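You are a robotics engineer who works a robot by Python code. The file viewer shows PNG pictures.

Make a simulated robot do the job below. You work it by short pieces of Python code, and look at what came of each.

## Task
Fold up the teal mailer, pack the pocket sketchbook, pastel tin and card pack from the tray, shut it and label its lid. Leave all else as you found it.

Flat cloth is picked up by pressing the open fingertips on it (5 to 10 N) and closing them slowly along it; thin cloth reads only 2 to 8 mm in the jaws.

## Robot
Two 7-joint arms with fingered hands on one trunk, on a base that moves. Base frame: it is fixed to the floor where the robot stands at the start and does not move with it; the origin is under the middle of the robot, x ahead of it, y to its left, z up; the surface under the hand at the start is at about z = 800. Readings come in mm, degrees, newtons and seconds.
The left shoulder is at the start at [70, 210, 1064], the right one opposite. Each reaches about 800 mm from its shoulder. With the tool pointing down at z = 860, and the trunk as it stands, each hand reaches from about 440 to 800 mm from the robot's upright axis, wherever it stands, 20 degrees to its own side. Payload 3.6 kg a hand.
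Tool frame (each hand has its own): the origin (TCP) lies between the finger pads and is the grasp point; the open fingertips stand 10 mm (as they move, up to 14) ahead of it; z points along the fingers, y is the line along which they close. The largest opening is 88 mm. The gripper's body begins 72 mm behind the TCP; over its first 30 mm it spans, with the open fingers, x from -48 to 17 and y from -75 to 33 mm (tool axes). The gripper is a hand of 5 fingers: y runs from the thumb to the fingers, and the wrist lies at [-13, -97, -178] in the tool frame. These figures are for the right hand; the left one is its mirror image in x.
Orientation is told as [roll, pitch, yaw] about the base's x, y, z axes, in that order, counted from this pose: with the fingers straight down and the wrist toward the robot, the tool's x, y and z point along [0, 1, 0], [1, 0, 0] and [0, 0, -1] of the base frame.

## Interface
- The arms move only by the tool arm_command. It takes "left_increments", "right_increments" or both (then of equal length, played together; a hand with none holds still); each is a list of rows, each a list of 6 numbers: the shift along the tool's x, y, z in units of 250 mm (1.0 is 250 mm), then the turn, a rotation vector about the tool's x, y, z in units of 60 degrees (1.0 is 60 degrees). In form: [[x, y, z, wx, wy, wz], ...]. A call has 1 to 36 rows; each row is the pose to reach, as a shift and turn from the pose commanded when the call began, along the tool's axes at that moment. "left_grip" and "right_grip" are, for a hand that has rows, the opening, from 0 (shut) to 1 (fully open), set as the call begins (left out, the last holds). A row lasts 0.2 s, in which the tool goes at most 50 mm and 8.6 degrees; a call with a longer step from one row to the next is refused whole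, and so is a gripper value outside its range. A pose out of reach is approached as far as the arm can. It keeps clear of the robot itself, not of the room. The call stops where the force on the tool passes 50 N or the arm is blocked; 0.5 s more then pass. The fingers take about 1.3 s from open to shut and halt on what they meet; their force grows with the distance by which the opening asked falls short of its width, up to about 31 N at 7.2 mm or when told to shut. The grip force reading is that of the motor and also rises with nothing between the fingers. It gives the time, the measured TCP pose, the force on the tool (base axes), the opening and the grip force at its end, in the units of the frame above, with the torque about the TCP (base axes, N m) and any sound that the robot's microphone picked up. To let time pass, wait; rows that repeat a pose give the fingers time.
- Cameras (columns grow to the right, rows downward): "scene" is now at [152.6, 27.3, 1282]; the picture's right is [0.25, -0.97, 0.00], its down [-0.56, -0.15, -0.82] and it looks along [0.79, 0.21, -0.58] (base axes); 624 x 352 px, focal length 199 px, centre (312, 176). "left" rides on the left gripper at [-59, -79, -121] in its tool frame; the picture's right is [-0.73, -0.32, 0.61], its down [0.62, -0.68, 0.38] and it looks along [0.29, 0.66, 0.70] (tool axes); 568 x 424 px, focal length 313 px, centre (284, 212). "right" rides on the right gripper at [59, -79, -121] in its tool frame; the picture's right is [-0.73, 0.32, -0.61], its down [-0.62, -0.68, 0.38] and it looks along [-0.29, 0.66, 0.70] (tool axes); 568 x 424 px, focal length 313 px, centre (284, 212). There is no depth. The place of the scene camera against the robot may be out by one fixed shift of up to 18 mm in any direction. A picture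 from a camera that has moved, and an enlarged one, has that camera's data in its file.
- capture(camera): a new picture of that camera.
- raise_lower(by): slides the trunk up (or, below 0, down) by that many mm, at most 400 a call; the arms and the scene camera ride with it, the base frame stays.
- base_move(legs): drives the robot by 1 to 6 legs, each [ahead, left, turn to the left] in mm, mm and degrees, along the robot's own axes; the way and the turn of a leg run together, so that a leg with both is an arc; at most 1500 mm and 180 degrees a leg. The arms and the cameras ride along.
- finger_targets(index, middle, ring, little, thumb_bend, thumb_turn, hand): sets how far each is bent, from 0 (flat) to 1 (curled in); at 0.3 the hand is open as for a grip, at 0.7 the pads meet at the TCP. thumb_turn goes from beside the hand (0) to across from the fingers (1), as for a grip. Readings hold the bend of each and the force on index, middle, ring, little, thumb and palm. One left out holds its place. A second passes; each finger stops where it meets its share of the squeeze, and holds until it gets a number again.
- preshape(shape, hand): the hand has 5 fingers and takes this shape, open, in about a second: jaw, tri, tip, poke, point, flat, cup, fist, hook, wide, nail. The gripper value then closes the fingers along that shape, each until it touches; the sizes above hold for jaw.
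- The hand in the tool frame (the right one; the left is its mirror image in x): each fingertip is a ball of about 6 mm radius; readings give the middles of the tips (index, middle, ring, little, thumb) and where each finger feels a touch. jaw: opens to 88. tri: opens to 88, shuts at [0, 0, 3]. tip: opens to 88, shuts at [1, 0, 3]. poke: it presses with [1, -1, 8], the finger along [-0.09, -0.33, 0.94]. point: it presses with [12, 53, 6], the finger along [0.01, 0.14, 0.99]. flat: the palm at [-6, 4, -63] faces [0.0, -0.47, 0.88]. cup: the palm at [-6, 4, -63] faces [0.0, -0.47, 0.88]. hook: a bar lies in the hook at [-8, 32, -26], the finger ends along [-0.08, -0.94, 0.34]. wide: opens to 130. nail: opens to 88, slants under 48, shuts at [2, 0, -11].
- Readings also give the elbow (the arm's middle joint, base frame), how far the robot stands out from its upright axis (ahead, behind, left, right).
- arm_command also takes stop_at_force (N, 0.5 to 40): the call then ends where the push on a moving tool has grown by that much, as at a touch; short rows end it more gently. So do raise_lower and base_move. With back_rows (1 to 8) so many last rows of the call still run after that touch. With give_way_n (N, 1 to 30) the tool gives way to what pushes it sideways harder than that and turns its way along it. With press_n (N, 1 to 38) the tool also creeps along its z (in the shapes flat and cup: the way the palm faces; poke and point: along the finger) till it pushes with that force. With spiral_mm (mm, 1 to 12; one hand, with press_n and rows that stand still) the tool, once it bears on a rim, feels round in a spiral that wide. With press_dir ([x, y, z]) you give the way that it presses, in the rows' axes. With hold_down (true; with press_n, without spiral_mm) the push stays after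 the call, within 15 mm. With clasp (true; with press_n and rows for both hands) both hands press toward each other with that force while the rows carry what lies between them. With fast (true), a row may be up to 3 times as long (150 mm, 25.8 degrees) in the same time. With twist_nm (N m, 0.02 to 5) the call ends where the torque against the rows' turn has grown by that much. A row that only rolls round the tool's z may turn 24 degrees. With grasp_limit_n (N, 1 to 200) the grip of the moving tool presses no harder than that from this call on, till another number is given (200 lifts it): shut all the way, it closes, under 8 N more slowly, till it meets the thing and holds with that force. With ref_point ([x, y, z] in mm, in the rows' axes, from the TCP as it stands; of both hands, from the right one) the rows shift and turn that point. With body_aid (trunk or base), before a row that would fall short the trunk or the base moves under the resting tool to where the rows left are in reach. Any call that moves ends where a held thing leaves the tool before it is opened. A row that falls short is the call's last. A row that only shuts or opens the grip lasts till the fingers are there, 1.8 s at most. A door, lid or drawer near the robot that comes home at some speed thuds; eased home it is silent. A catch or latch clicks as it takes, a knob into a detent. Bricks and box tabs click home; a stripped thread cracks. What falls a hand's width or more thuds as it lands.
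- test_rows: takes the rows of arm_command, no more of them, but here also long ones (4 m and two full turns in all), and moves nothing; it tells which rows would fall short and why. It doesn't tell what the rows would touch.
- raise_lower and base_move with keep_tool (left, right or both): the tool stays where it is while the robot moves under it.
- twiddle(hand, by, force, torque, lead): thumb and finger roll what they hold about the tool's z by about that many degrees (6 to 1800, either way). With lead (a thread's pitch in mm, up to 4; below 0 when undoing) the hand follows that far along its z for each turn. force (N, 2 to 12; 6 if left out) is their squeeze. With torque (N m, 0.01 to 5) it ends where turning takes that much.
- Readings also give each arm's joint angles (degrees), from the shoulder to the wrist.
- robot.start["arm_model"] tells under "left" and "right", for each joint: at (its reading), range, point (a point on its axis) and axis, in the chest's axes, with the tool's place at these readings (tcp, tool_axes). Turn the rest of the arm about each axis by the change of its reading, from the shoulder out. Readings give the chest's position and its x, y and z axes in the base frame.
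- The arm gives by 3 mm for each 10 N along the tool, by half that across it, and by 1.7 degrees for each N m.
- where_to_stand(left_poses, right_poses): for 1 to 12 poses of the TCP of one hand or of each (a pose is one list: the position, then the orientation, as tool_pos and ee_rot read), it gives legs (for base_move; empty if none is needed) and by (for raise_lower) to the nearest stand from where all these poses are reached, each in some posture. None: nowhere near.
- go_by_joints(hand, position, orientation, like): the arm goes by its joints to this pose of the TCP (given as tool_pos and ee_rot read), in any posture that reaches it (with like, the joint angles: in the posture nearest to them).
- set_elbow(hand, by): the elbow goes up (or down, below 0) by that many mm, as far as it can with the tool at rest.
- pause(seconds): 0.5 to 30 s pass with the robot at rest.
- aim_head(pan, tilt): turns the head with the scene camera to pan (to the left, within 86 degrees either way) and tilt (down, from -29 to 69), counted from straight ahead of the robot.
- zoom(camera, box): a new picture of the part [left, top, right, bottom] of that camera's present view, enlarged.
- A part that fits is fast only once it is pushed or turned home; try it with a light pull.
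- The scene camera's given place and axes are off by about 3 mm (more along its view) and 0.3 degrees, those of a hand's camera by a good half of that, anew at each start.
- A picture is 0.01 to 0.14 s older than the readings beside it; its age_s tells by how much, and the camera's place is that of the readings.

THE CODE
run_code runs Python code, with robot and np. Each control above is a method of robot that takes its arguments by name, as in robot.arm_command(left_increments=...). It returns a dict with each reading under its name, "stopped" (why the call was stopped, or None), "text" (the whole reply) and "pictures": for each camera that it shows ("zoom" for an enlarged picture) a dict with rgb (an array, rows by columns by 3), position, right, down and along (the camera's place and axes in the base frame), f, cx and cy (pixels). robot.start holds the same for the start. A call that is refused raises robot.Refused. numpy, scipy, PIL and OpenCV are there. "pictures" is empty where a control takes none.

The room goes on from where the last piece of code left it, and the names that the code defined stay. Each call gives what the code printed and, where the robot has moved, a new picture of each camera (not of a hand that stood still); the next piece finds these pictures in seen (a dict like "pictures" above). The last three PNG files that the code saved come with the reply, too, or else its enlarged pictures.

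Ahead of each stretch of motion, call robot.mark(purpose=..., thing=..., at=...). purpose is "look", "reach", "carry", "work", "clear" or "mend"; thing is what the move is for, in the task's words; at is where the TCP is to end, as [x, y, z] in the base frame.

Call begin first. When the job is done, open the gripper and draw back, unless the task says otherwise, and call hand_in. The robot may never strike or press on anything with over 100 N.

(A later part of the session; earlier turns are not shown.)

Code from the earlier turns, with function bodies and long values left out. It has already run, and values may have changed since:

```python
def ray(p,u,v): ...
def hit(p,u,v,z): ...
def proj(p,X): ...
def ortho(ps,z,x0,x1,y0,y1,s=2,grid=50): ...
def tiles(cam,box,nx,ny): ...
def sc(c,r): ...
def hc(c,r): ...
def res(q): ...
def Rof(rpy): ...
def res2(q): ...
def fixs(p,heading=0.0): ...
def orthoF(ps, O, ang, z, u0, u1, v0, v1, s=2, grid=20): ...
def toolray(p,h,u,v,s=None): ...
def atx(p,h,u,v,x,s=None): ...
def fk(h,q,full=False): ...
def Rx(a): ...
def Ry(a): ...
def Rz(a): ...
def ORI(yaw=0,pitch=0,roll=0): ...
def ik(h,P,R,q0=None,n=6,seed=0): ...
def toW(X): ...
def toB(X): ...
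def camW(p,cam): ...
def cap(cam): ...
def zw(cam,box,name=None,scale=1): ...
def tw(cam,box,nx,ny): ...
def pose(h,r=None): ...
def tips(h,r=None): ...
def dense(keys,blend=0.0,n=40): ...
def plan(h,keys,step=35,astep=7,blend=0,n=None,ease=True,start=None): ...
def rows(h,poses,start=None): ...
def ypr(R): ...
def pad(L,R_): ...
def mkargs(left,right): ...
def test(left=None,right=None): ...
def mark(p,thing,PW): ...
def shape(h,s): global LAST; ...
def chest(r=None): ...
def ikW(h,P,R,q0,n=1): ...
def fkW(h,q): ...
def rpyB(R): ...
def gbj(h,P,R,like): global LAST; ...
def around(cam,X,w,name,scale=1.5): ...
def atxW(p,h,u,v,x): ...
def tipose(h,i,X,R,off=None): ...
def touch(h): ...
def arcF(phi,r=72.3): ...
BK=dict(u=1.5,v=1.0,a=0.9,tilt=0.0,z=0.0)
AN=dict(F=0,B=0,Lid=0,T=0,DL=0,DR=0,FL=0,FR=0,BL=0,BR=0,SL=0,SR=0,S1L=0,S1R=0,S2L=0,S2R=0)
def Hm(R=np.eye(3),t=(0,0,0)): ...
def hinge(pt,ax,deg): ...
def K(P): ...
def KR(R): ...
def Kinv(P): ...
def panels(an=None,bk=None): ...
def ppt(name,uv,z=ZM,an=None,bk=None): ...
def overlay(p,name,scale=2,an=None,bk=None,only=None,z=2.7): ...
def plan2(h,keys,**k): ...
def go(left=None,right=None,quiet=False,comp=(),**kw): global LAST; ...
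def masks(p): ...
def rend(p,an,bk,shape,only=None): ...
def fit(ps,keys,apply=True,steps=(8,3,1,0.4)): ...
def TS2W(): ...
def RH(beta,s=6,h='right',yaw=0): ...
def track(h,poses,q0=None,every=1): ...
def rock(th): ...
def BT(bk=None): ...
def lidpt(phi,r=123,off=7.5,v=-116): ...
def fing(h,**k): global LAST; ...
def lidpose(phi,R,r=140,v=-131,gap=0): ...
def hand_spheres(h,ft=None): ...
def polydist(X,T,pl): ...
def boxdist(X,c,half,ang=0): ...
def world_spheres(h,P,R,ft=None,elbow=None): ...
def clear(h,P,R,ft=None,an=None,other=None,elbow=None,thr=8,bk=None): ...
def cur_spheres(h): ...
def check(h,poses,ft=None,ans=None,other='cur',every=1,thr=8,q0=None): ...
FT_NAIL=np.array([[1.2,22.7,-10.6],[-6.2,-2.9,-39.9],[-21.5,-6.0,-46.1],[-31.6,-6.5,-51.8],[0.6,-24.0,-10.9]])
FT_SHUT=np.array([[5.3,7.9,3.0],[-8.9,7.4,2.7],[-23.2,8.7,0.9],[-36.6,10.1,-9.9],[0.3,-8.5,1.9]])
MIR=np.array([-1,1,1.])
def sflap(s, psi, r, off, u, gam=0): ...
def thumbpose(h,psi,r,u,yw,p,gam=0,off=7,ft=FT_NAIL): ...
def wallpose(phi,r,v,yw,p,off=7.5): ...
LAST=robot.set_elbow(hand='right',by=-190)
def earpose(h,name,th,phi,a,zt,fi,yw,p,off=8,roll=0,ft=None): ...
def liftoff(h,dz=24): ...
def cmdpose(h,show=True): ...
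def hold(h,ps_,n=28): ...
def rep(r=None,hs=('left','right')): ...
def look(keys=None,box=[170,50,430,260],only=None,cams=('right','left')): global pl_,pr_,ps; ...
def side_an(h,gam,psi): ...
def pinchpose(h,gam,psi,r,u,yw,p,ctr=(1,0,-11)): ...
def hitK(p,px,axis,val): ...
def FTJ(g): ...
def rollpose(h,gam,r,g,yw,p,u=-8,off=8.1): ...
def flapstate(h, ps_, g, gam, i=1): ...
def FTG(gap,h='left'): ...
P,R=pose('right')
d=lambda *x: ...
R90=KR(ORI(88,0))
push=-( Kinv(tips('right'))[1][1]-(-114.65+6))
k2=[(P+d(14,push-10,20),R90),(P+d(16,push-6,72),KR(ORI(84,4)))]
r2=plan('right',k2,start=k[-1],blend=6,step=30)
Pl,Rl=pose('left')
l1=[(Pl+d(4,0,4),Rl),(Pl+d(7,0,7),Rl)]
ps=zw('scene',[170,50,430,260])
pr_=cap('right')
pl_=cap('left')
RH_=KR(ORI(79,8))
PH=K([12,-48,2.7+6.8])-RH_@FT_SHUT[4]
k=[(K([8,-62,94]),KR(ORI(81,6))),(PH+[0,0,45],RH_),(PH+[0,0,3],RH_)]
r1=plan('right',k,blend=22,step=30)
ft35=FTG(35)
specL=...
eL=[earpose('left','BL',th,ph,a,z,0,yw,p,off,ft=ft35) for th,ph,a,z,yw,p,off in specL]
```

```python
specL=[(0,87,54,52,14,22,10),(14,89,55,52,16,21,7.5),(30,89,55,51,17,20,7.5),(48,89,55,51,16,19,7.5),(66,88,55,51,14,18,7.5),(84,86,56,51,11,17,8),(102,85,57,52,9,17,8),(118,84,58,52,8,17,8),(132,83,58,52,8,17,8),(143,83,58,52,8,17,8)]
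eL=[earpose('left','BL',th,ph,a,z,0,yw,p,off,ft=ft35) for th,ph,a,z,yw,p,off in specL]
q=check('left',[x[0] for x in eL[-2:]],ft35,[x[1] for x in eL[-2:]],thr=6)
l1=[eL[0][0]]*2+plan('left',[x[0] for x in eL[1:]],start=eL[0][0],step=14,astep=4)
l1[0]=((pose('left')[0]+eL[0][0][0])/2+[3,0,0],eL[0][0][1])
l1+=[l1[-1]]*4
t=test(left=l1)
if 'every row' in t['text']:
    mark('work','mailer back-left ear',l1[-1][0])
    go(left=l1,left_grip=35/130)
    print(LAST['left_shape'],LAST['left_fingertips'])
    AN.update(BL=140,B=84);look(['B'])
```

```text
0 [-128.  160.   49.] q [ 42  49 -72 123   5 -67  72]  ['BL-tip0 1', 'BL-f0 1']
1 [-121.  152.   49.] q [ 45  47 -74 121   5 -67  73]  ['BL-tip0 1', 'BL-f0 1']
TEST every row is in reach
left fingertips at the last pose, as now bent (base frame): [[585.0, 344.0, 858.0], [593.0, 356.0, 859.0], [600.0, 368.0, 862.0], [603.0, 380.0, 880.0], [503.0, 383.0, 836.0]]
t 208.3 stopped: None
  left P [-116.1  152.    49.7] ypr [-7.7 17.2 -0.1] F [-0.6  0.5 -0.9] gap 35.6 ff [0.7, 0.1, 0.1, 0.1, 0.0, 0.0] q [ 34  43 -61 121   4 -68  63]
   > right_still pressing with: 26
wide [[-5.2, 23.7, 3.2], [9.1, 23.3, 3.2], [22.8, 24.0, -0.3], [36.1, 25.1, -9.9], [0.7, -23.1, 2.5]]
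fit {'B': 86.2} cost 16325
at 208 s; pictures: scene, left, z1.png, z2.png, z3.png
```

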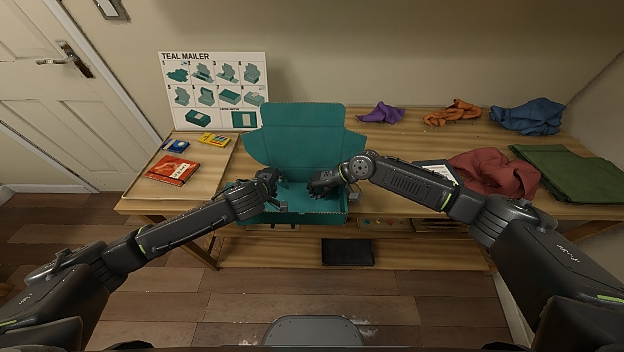

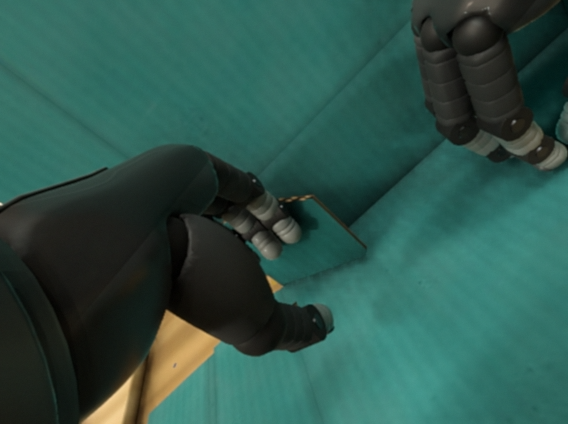

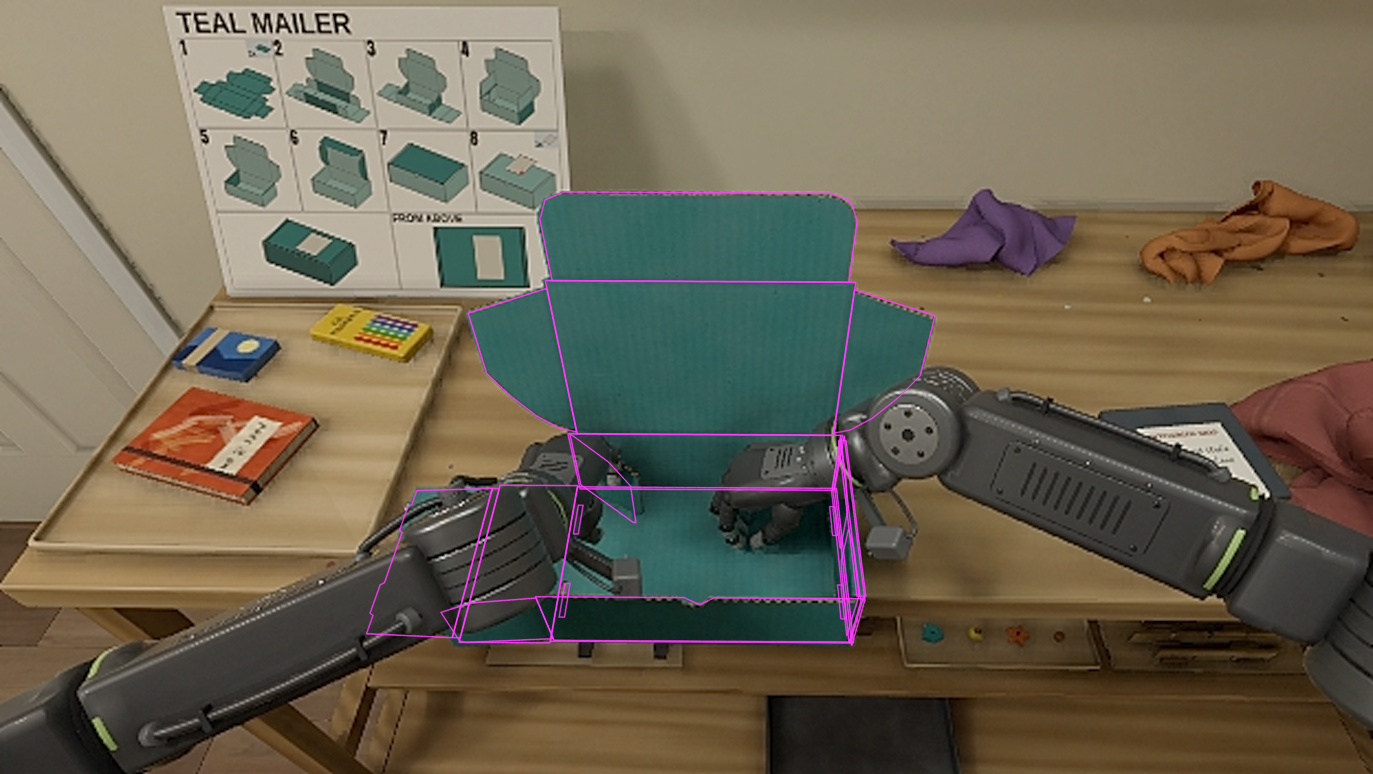

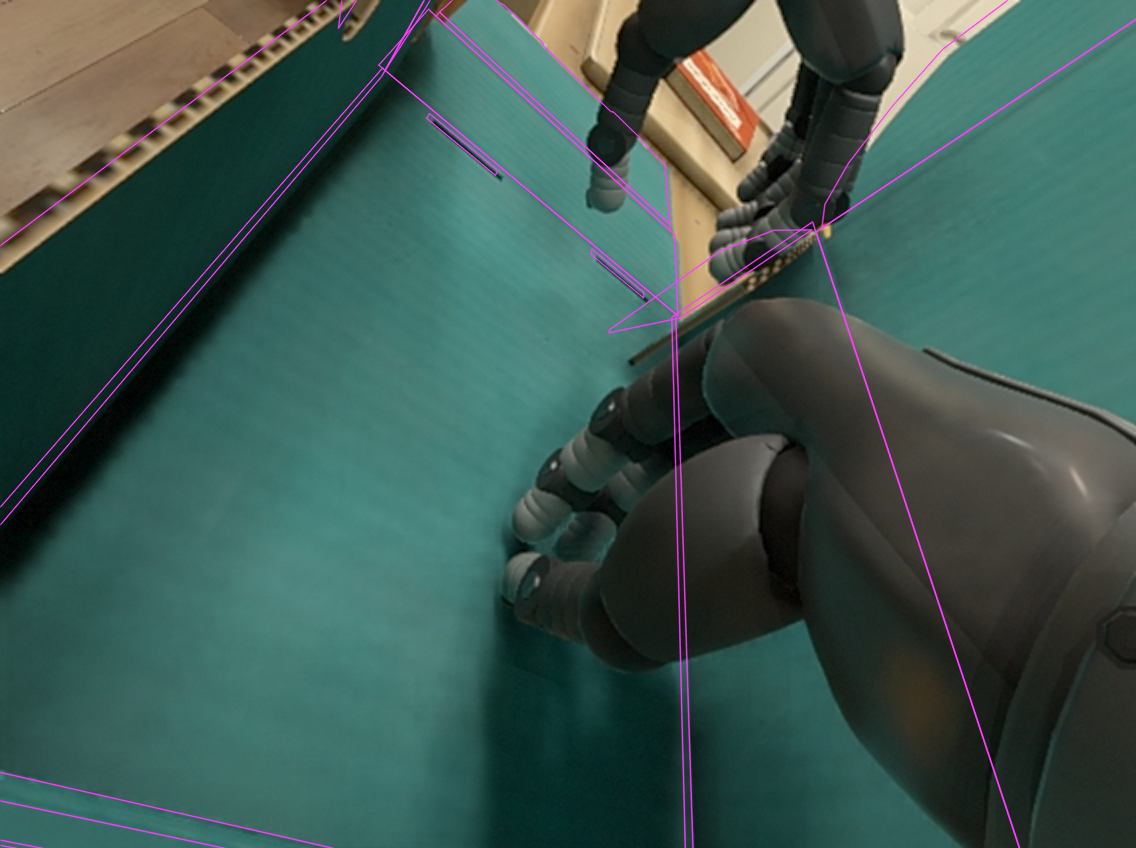

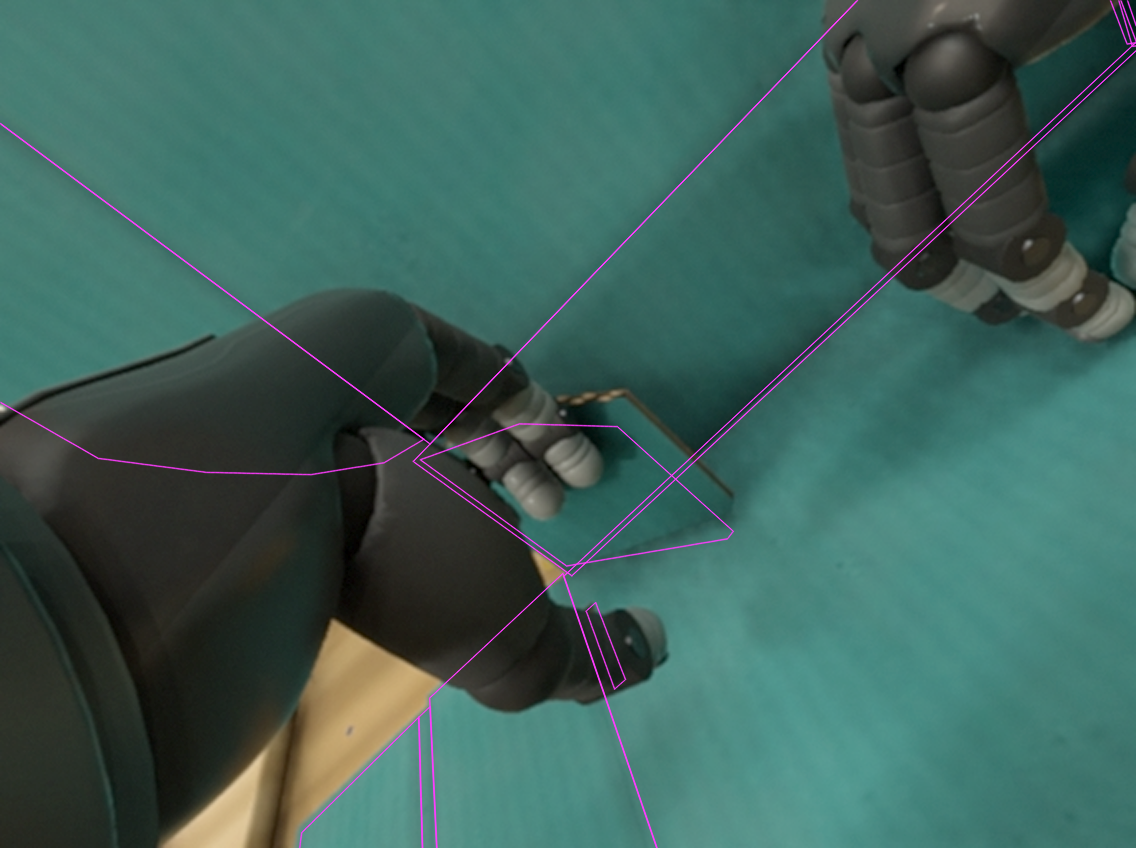

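```python
AN.update(BL=80,B=86,F=88)
specF=[(-3,88,55,96,38,15,17),(-3,88,55,54,40,15,15),(0,90,55,53,40,15,8.5),(14,91,56,53,42,15,8),(30,90,56,53,46,14,8),(48,90,56,53,52,13,8),(66,89,56,53,58,12,8),(84,88,56,53,65,11,8),(101,87,56,53,72,10,8),(116,86,56,53,78,10,8),(130,85,56,53,82,10,8),(143,85,56,53,84,10,8)]
eF=[earpose('left','FL',th,ph,a,z,4,yw,p,off) for th,ph,a,z,yw,p,off in specF]
P,R=pose('left')
k=[(P+d(-14,14,14),R),(P+d(-40,45,42),KR(ORI(-20,16))),eF[0][0]]
l1=plan('left',k,blend=20,step=30)
q=check('left',l1,None,thr=6)
print(clear('left',*eF[0][0],np.array([[-1,50,0],[6,-3,-40],[21,-6,-46],[31,-6,-52],[0,-50,0.]]),thr=10))
q=check('left',[x[0] for x in eF],FT_NAIL*MIR,[x[1] for x in eF],thr=6,q0=q)
t=test(left=l1)
if 'every row' in t['text']:
    mark('reach','mailer front-left ear',eF[1][0][0])
    go(left=l1);shape('left','nail');look()
```

```text
0 [-124.  160.   58.] q [ 47  49 -75 123   6 -67  74]  ['BL-tip3 -3', 'BL-f3 5', 'BL-tip2 6']
1 [-138.  175.   72.] q [ 49  55 -77 127  10 -63  72]  ['BL-tip2 3']
2 [-152.  190.   85.] q [ 48  62 -73 130  16 -56  65]  []
3 [-170.  202.   91.] q [ 43  67 -67 133  21 -49  57]  []
4 [-191.  211.   92.] q [ 34  72 -59 135  27 -43  48]  []
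5 [-213.  220.   92.] q [ 26  76 -52 136  34 -36  38]  []
6 [-223.  224.   92.] q [ 22  79 -49 137  37 -33  34]  []
[]
0 [-223.  224.   92.] q [ 22  79 -49 137  37 -33  34]  []
1 [-220.  223.   50.] q [ 17  74 -49 131  35 -28  28]  []
2 [-209.  224.   49.] q [ 19  73 -50 129  39 -29  25]  ['FL-tip4 0']
3 [-194.  225.   49.] q [ 22  71 -50 125  48 -29  15]  ['FL-tip4 -0']
4 [-181.  220.   48.] q [ 27  68 -52 121  59 -30   3]  ['FL-tip4 -0']
5 [-168.  209.   48.] q [ 34  65 -56 116  71 -33 -11]  ['FL-tip4 -0']
6 [-160.  194.   47.] q [ 39  61 -60 112  79 -36 -20]  ['FL-tip4 -0']
7 [-156.  176.   47.] q [ 45  58 -64 109  86 -40 -29]  ['FL-tip4 -0']
8 [-158.  158.   46.] q [ 49  55 -68 106  91 -43 -36]  ['FL-tip4 -0']
9 [-164.  143.   46.] q [ 52  53 -71 105  95 -45 -42]  ['FL-tip4 -0']
10 [-172.  130.   46.] q [ 53  51 -72 105  97 -46 -45]  ['FL-tip4 -0']
11 [-181.  120.   46.] q [ 54  50 -74 106  96 -46 -45]  ['FL-tip4 -0']
TEST every row is in reach
left fingertips at the last pose, as now bent (base frame): [[476.0, 437.0, 895.0], [486.0, 446.0, 895.0], [497.0, 455.0, 898.0], [507.0, 464.0, 908.0], [451.0, 477.0, 884.0]]
t 210.4 stopped: None
  left P [-224.7  222.5   90.8] ypr [-37.5  14.7   0. ] F [-0.  -0.3  0. ] gap 35.5 ff [0.0, 0.0, 0.0, 0.1, 0.1, 0.0] q [ 33  80 -61 138  34 -32  39]
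   > right_still pressing with: 26
at 211 s; pictures: scene, left, z1.png, z2.png, z3.png
```

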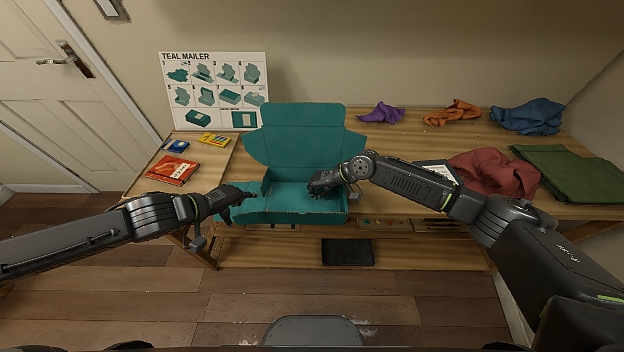

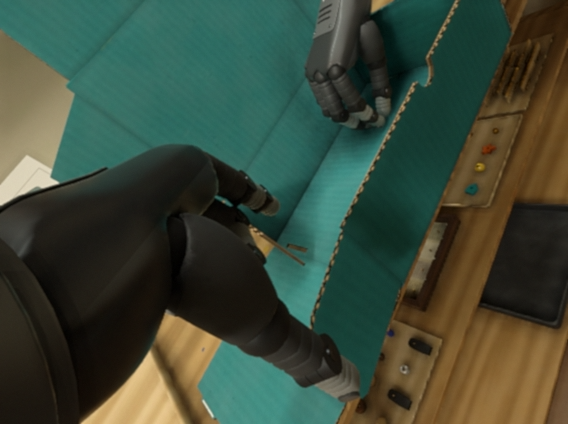

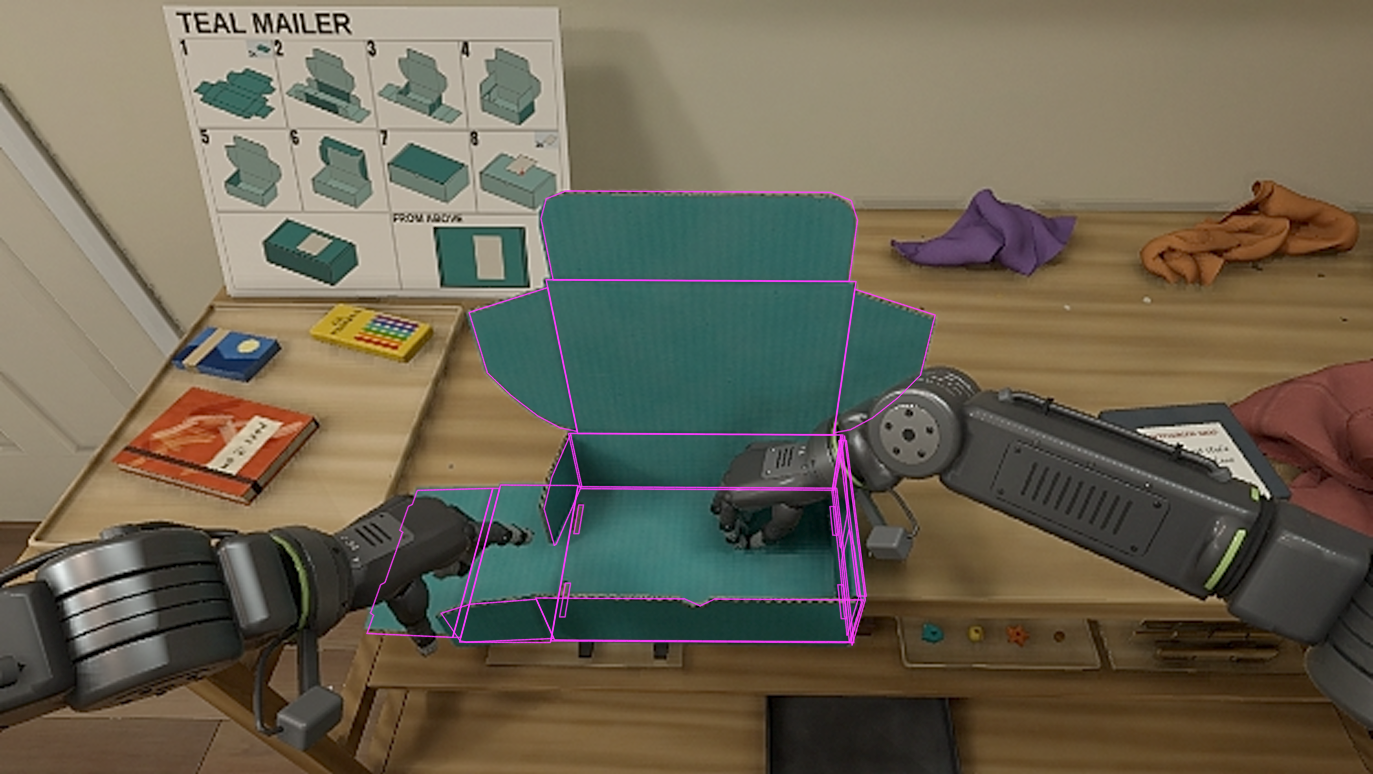

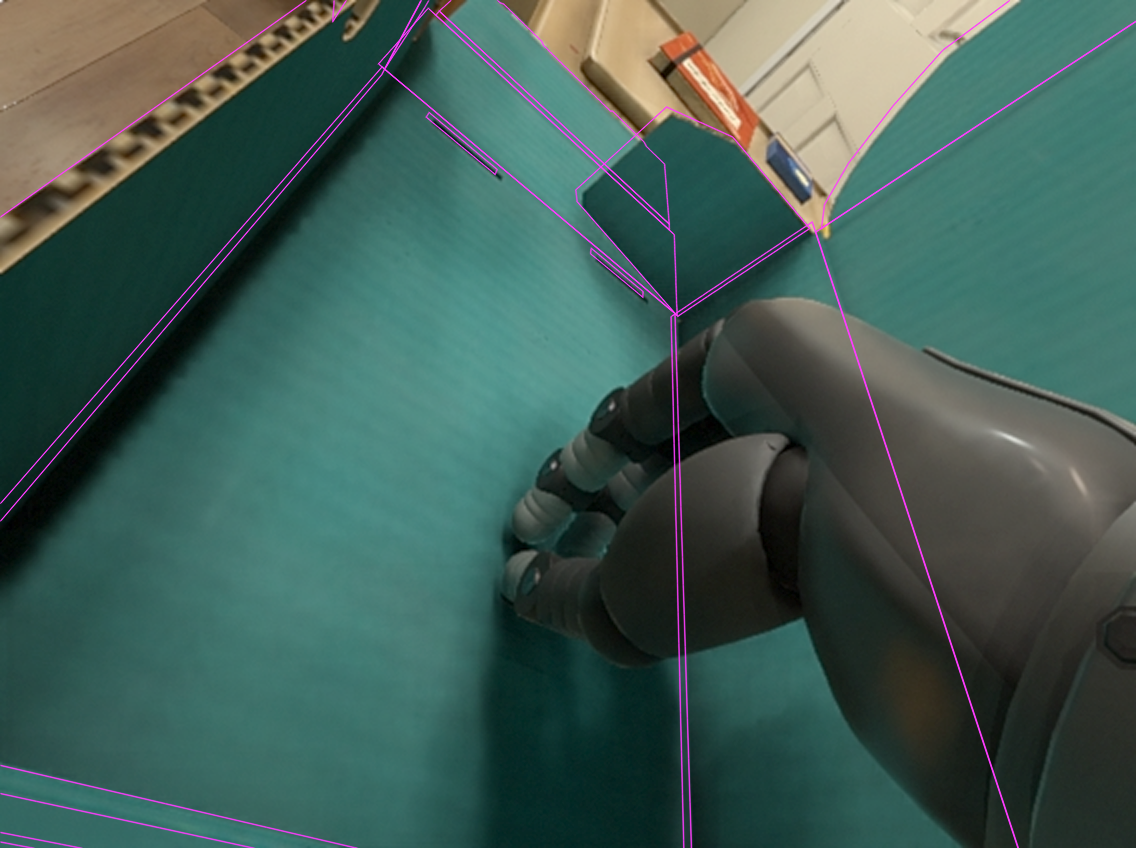

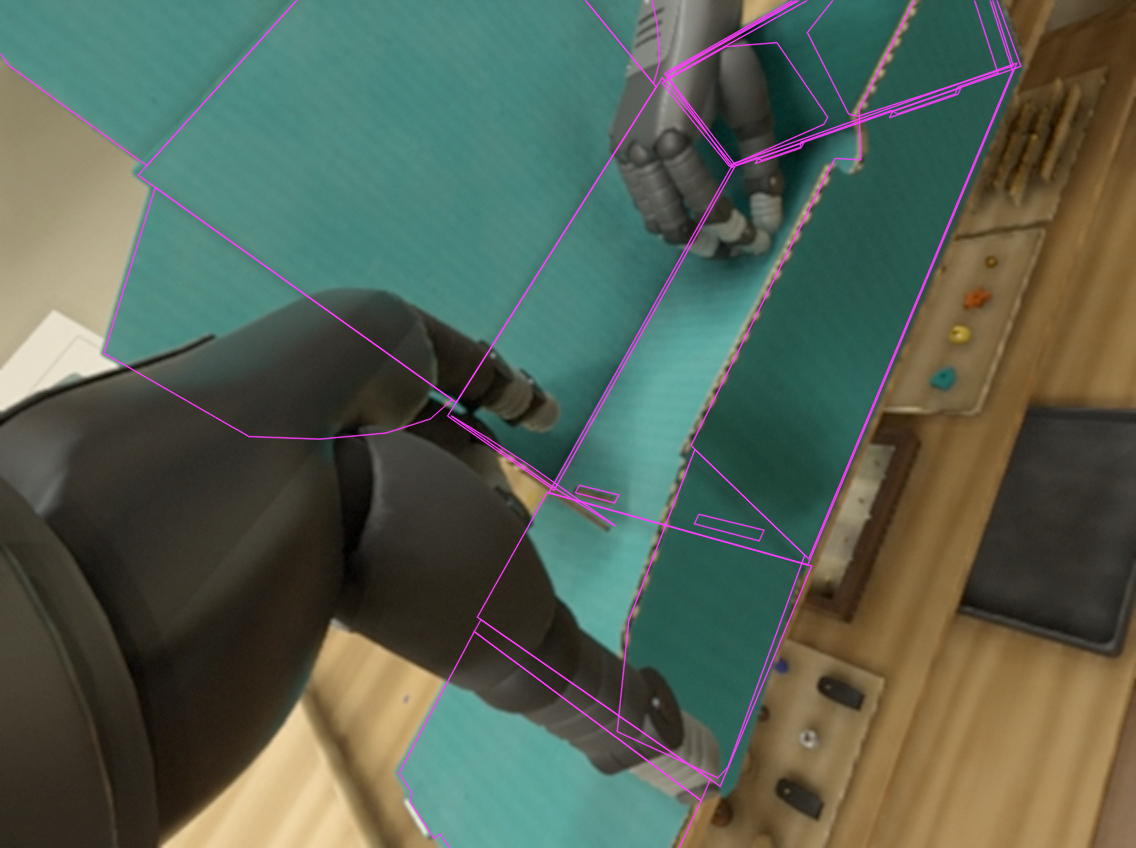

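```python
l1=plan('left',[eF[1][0]],n=4)+plan('left',[x[0] for x in eF[2:]],start=eF[1][0],step=14,astep=5)
l1+=[l1[-1]]*4
print(len(l1));t=test(left=l1)
if 'every row' in t['text']:
    mark('work','mailer front-left ear',l1[-1][0])
    go(left=l1,left_grip=0.4)
    AN.update(FL=143,F=87);look()
```

```text
21
TEST every row is in reach
left fingertips at the last pose, as now bent (base frame): [[473.0, 301.0, 854.0], [489.0, 357.0, 883.0], [505.0, 360.0, 888.0], [513.0, 360.0, 895.0], [488.0, 397.0, 838.0]]
t 216.7 stopped: None
  left P [-180.9  118.8   47.8] ypr [-83.8  10.    0. ] F [ 0.6  0.7 -0.2] gap 34.5 ff [0.0, 0.1, 0.0, 0.0, 0.8, 0.1] q [ 58  51 -79 108  98 -44 -44]
   > right_still pressing with: 26
at 217 s; pictures: scene, left, z1.png, z2.png, z3.png
```

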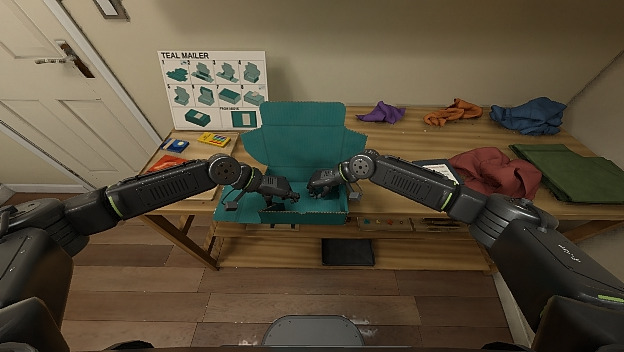

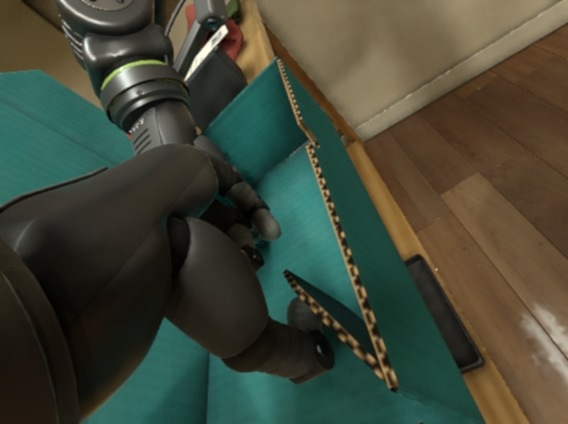

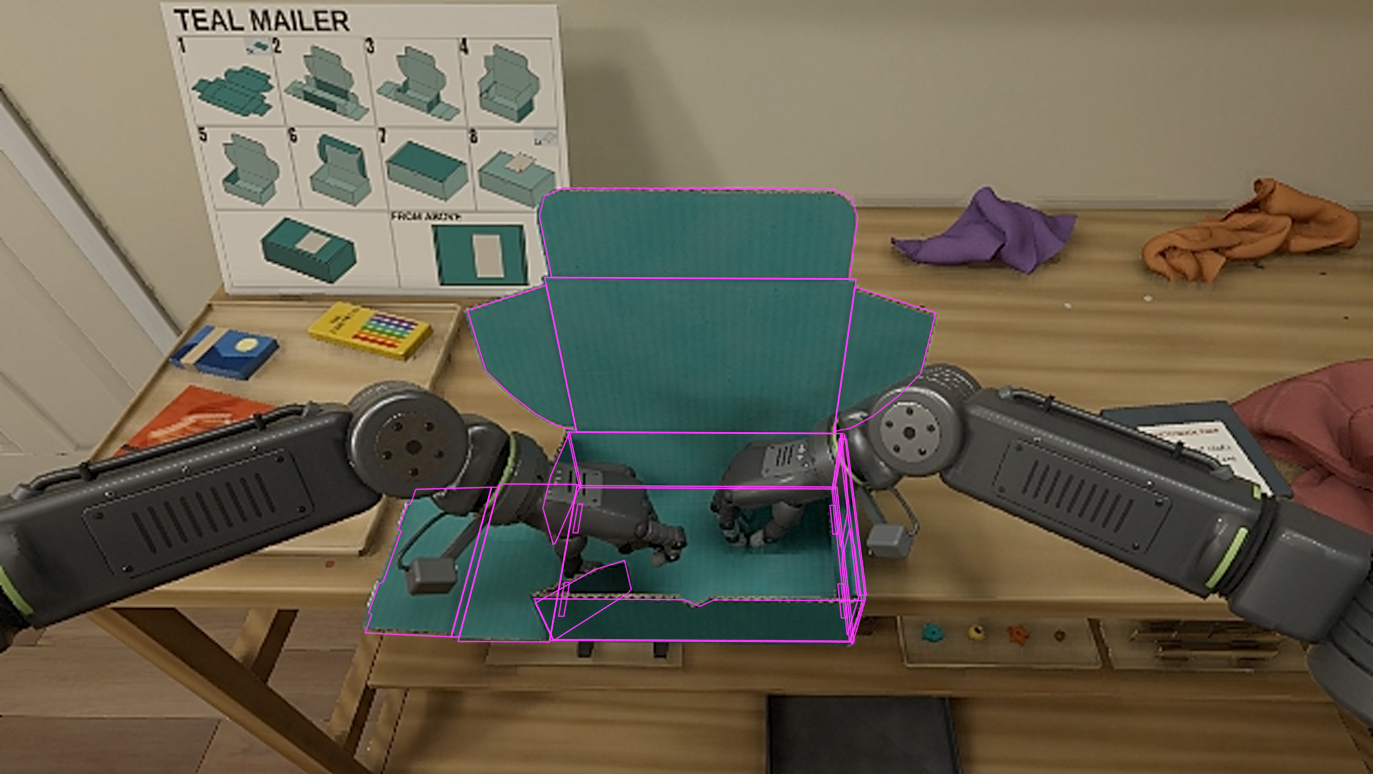

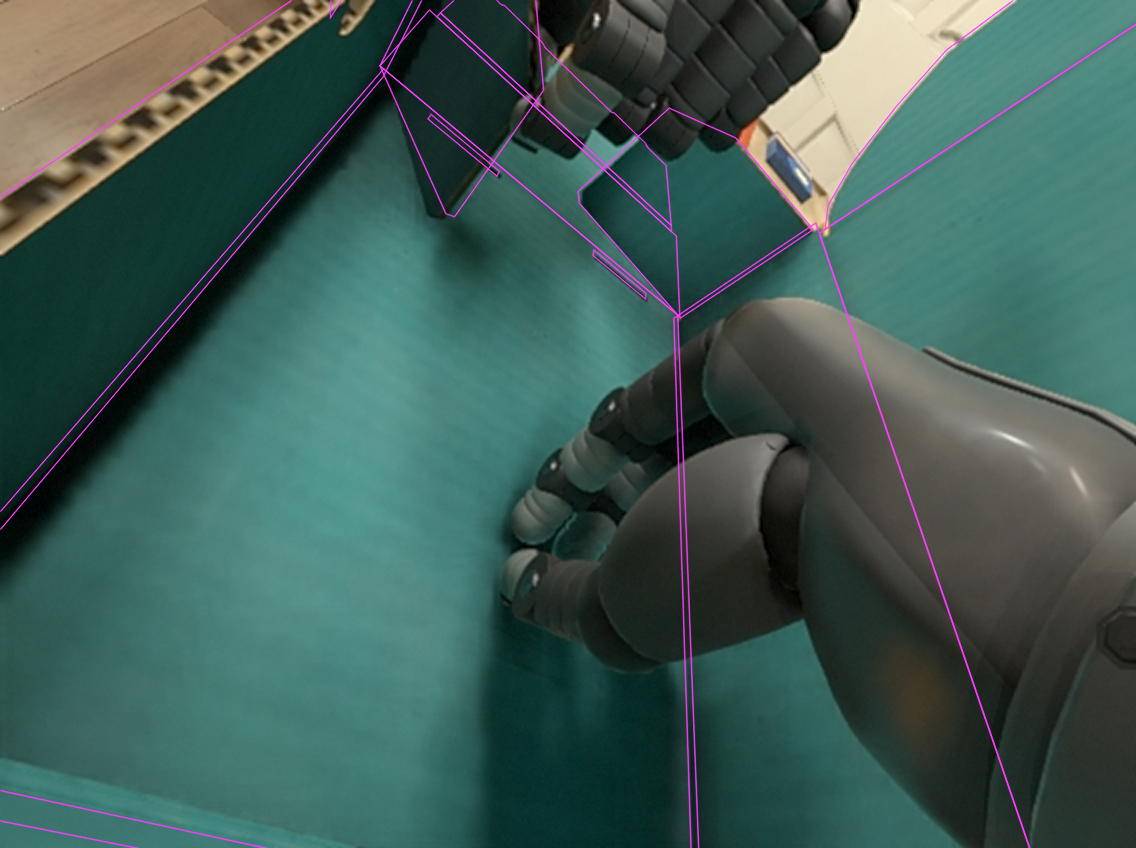

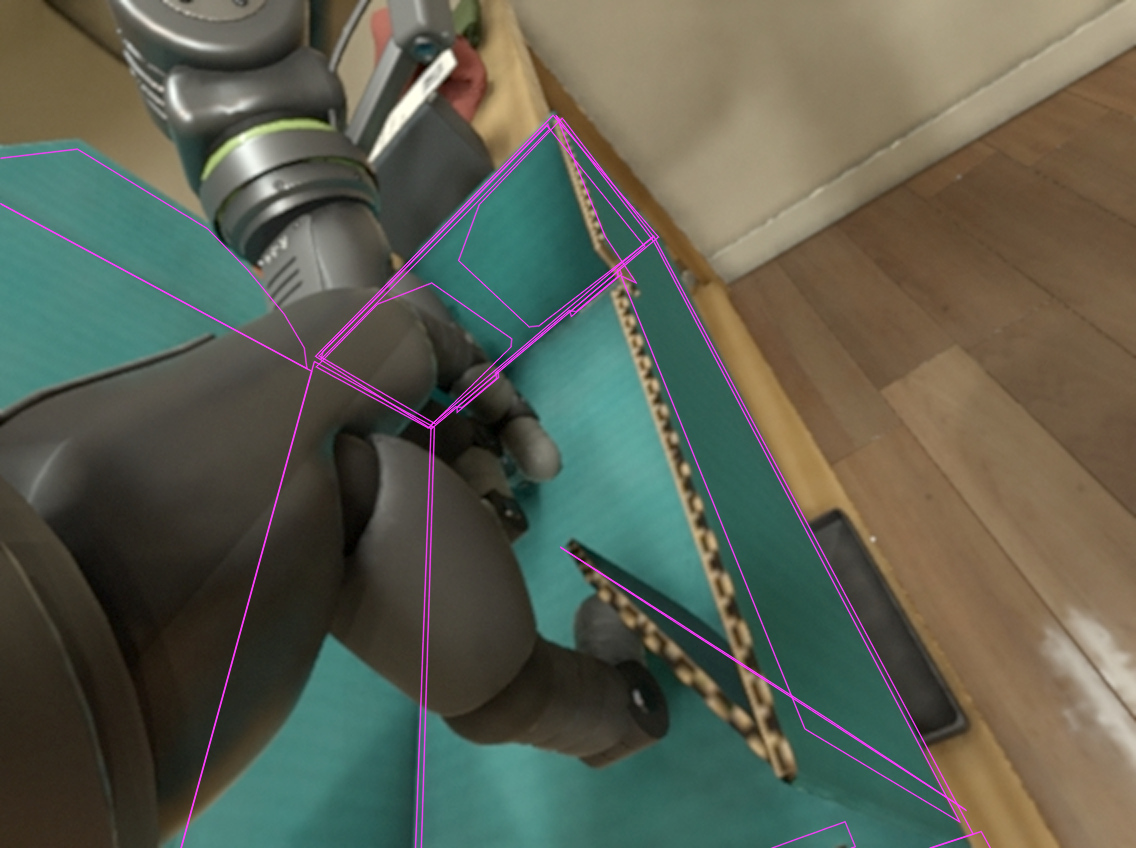

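```python
AN.update(FL=80,F=89)
spec=[(0,0,88,-63,70,33,10),(0,0,76,-63,70,33,10),(0,0,61,-63,70,33,10),(3,0,60,-63,70,33,7.5),(10,0,60,-63,71,32,7.5),(20,0,60,-62,72,30,7.5),(32,0,59,-61,73,27,7.5),(45,0,59,-59,74,24,7.5),(58,0,59,-56,75,21,7.5),(70,0,59,-53,76,18,7.5),(81,0,59,-50,77,16,7.5),(90,0,59,-48,78,14,7.5),(90,15,58,-46,78,13,7.5),(90,35,56,-44,78,13,7.5),(90,55,53,-42,78,14,7.5),(90,72,50,-40,78,16,7.5),(90,85,48,-40,78,18,7.5)]
tp=[thumbpose('left',ps__,r,u,yw,p,g,off) for g,ps__,r,u,yw,p,off in spec]
for (g,*_),x in zip(spec,tp): x[1].update(FL=80 if g<20 else 90,BL=80 if g<20 else 90)
P,R=pose('left')
k=[(P+d(4,12,32),R),(K([-40,160,92]),KR(ORI(-78,18))),(tp[0][0][0]+d(0,0,45),KR(ORI(-71,31))),tp[0][0]]
l1=plan('left',k,blend=25,step=35)
q=check('left',l1,FT_NAIL*MIR,thr=6)
q=check('left',[x[0] for x in tp],FT_NAIL*MIR,[x[1] for x in tp],thr=6,q0=q)
t=test(left=l1+[tp[1][0],tp[2][0]])
```

```text
0 [-179.  125.   64.] q [ 57  52 -74 108  98 -47 -44]  []
1 [-178.  150.   82.] q [ 56  56 -71 109 103 -48 -47]  []
2 [-180.  181.   86.] q [ 49  61 -63 109 108 -49 -53]  []
3 [-181.  212.   90.] q [ 40  65 -53 108 113 -50 -59]  []
4 [-184.  243.   83.] q [ 27  66 -40 106 117 -52 -66]  []
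5 [-188.  271.   69.] q [ 15  65 -28 102 121 -55 -74]  []
6 [-192.  299.   55.] q [  6  63 -19  98 125 -58 -82]  []
7 [-195.  324.   38.] q [  1  60 -14  91 129 -62 -89]  []
8 [-196.  331.    8.] q [  1  57 -15  85 130 -64 -95]  []
9 [-196.  331.   -6.] q [  2  55 -16  82 131 -64 -98]  []
0 [-196.  331.   -6.] q [  2  55 -16  82 131 -64 -98]  []
1 [-196.  319.   -6.] q [  1  54 -15  85 129 -63 -96]  ['S2L-tip4 5']
2 [-196.  304.   -6.] q [  1  53 -15  87 127 -61 -94]  ['S2L-th 2', 'S2L-tip4 3']
3 [-196.  304.    4.] q [  0  54 -14  89 127 -61 -93]  ['S2L-th 0', 'S2L-tip4 1']
4 [-196.  303.   20.] q [  1  56 -14  92 127 -60 -90]  ['S2L-tip4 1', 'S2L-th 1']
5 [-196.  298.   43.] q [  2  60 -15  96 126 -59 -85]  ['S2L-tip4 1', 'S2L-th 3']
6 [-195.  285.   69.] q [  5  63 -18 102 124 -56 -78]  ['S2L-tip4 1', 'S2L-th 5']
7 [-193.  267.   93.] q [ 12  67 -24 107 121 -54 -70]  ['S2L-tip4 1']
8 [-191.  244.  113.] q [ 24  69 -35 111 117 -52 -62]  ['S2L-tip4 1']
9 [-188.  218.  126.] q [ 39  69 -49 113 113 -50 -54]  ['S2L-tip4 1']
10 [-185.  193.  133.] q [ 50  66 -59 115 110 -49 -47]  ['S2L-tip4 1']
11 [-184.  171.  136.] q [ 57  64 -66 115 106 -48 -41]  ['S2L-tip4 1']
12 [-182.  155.  134.] q [ 61  61 -69 116 103 -47 -37]  ['S2L-tip4 1']
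13 [-179.  136.  127.] q [ 61  58 -71 115  99 -46 -34]  ['S2L-tip4 1']
14 [-177.  121.  113.] q [ 58  55 -70 114  96 -45 -33]  ['S2L-tip4 1']
15 [-175.  114.  100.] q [ 53  54 -67 113  96 -44 -36]  ['S2L-tip4 1']
16 [-175.  111.   90.] q [ 49  53 -64 111  96 -43 -39]  ['S2L-tip4 1']
TEST every row is in reach
left fingertips at the last pose, as now bent (base frame): [[514.0, 519.0, 815.0], [519.0, 557.0, 826.0], [531.0, 565.0, 830.0], [541.0, 569.0, 833.0], [510.0, 559.0, 789.0]]
at 217 s; pictures: scene
```

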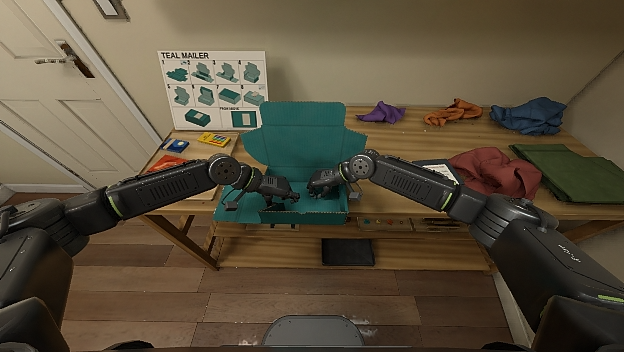

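```python
l1=plan('left',k+[tp[2][0]],blend=0,step=35) if False else l1+plan('left',[tp[2][0]],start=tp[0][0],n=3)
mark('reach','mailer left side flap',tp[2][0][0])
go(left=l1)
pl_=cap('left');overlay(pl_,'z0.png',2)
print(Kinv(tips('left'))[4].round(1))
th=Kinv(tips('left'))[4]
if th[2]<-6 and th[1]<268 and max(LAST['left_finger forces'])<2:
    l2=plan('left',[x[0] for x in tp[3:8]],step=16,astep=5)
    mark('work','mailer left side wall',l2[-1][0])
    go(left=l2);AN.update(SL=45,FL=85,BL=85);look()
```

```text
t 219.9 stopped: None
  left P [-196.7  306.7   -6. ] ypr [-69.6  32.9   0. ] F [0.3 0.4 0. ] gap 34.5 ff [0.0, 0.1, 0.1, 0.1, 0.0, 0.0] q [  13   66  -42   87  149  -51 -108]
   > right_still pressing with: 26
[-64.7 266.7 -11.5]
t 222.8 stopped: None
  left P [-192.   265.2   93.6] ypr [-73.6  24.3  -0.1] F [ 0.7  2.  -0.8] gap 34.7 ff [0.0, 0.0, 0.1, 0.0, 1.0, 0.0] q [ 25  73 -42 107 130 -47 -76]
   > right_still pressing with: 26
at 223 s; pictures: scene, left, z1.png, z2.png, z3.png
```

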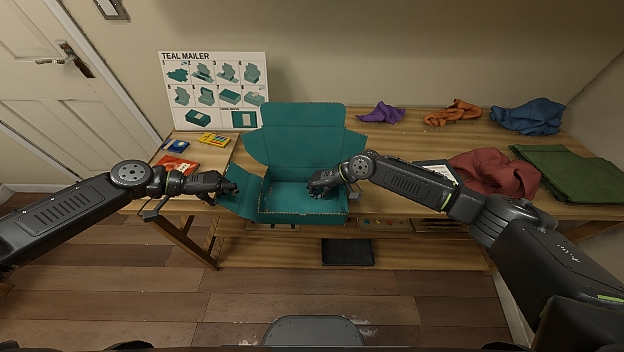

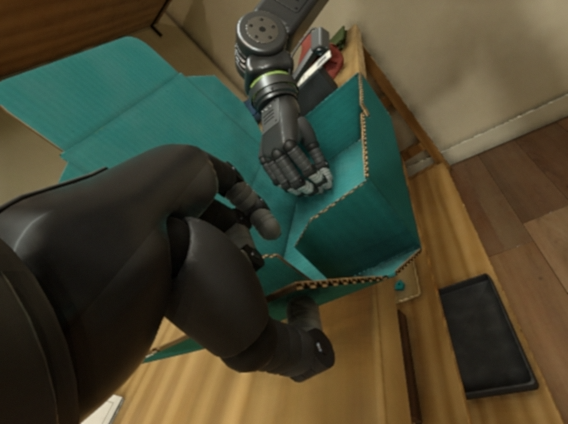

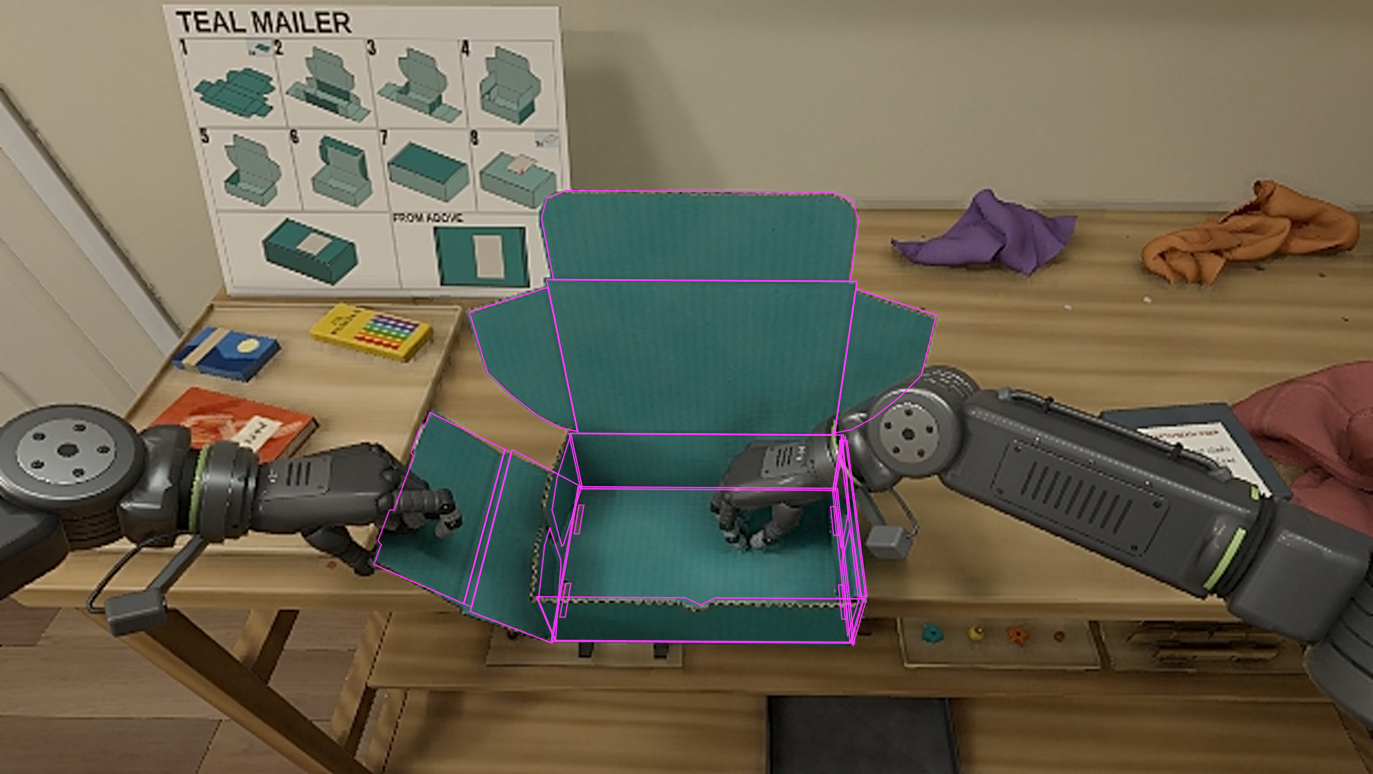

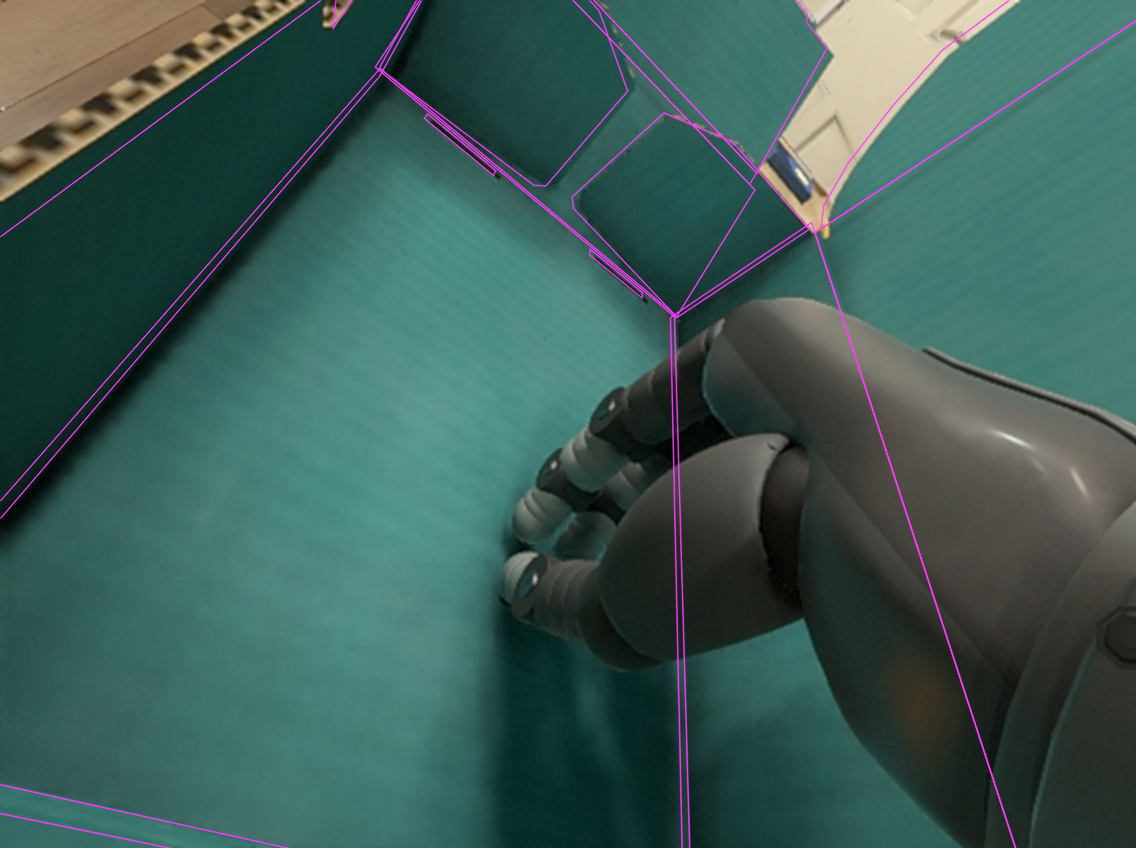

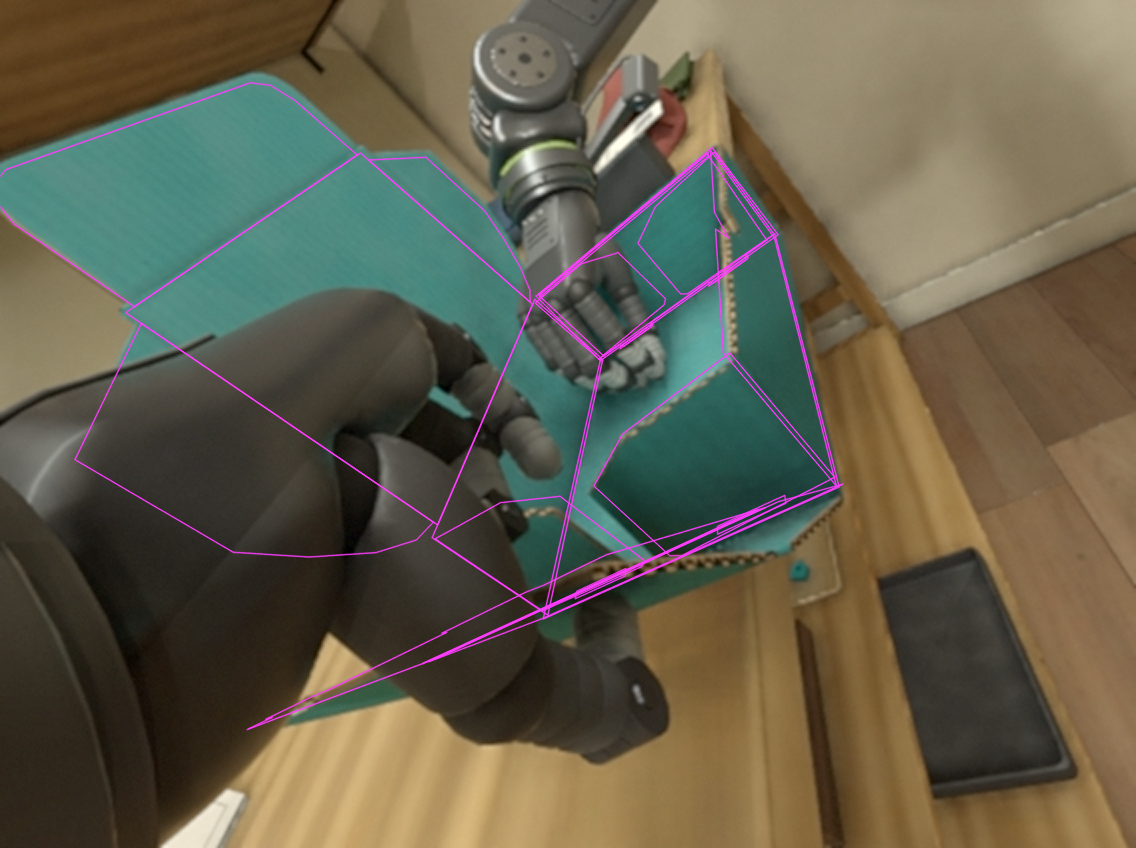

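```python
AN.update(F=87)
l2=plan('left',[x[0] for x in tp[8:]],step=14,astep=5);l2+=[l2[-1]]*2
t=test(left=l2)
mark('work','mailer left side flap',l2[-1][0])
go(left=l2);rep(hs=['right']);AN.update(SL=90,S1L=42,S2L=42,FL=90,BL=90);look()
```

```text
TEST every row is in reach
left fingertips at the last pose, as now bent (base frame): [[482.0, 321.0, 906.0], [492.0, 354.0, 926.0], [505.0, 359.0, 931.0], [516.0, 361.0, 936.0], [484.0, 366.0, 892.0]]
t 226.6 stopped: None
  left P [-176.6  110.6   88.8] ypr [-78.1  17.6   0. ] F [-0.5 -1.3  2.4] gap 34.7 ff [0.0, 0.0, 0.0, 0.1, 2.1, 0.1] q [ 43  51 -57 112  92 -47 -38]
   > right_still pressing with: 26
t 226.6 stopped: None
  right P [-124.7   25.3   13.5] ypr [79.6  8.  -0.2] F [-2.1 -1.5 25.3] gap 4.7 ff [0.0, 0.0, 0.0, 0.0, 25.1, 0.0] q [ 54  33 -74  91  84 -46 -35]
   > right_still pressing with: 26
at 227 s; pictures: scene, left, z1.png, z2.png, z3.png
```

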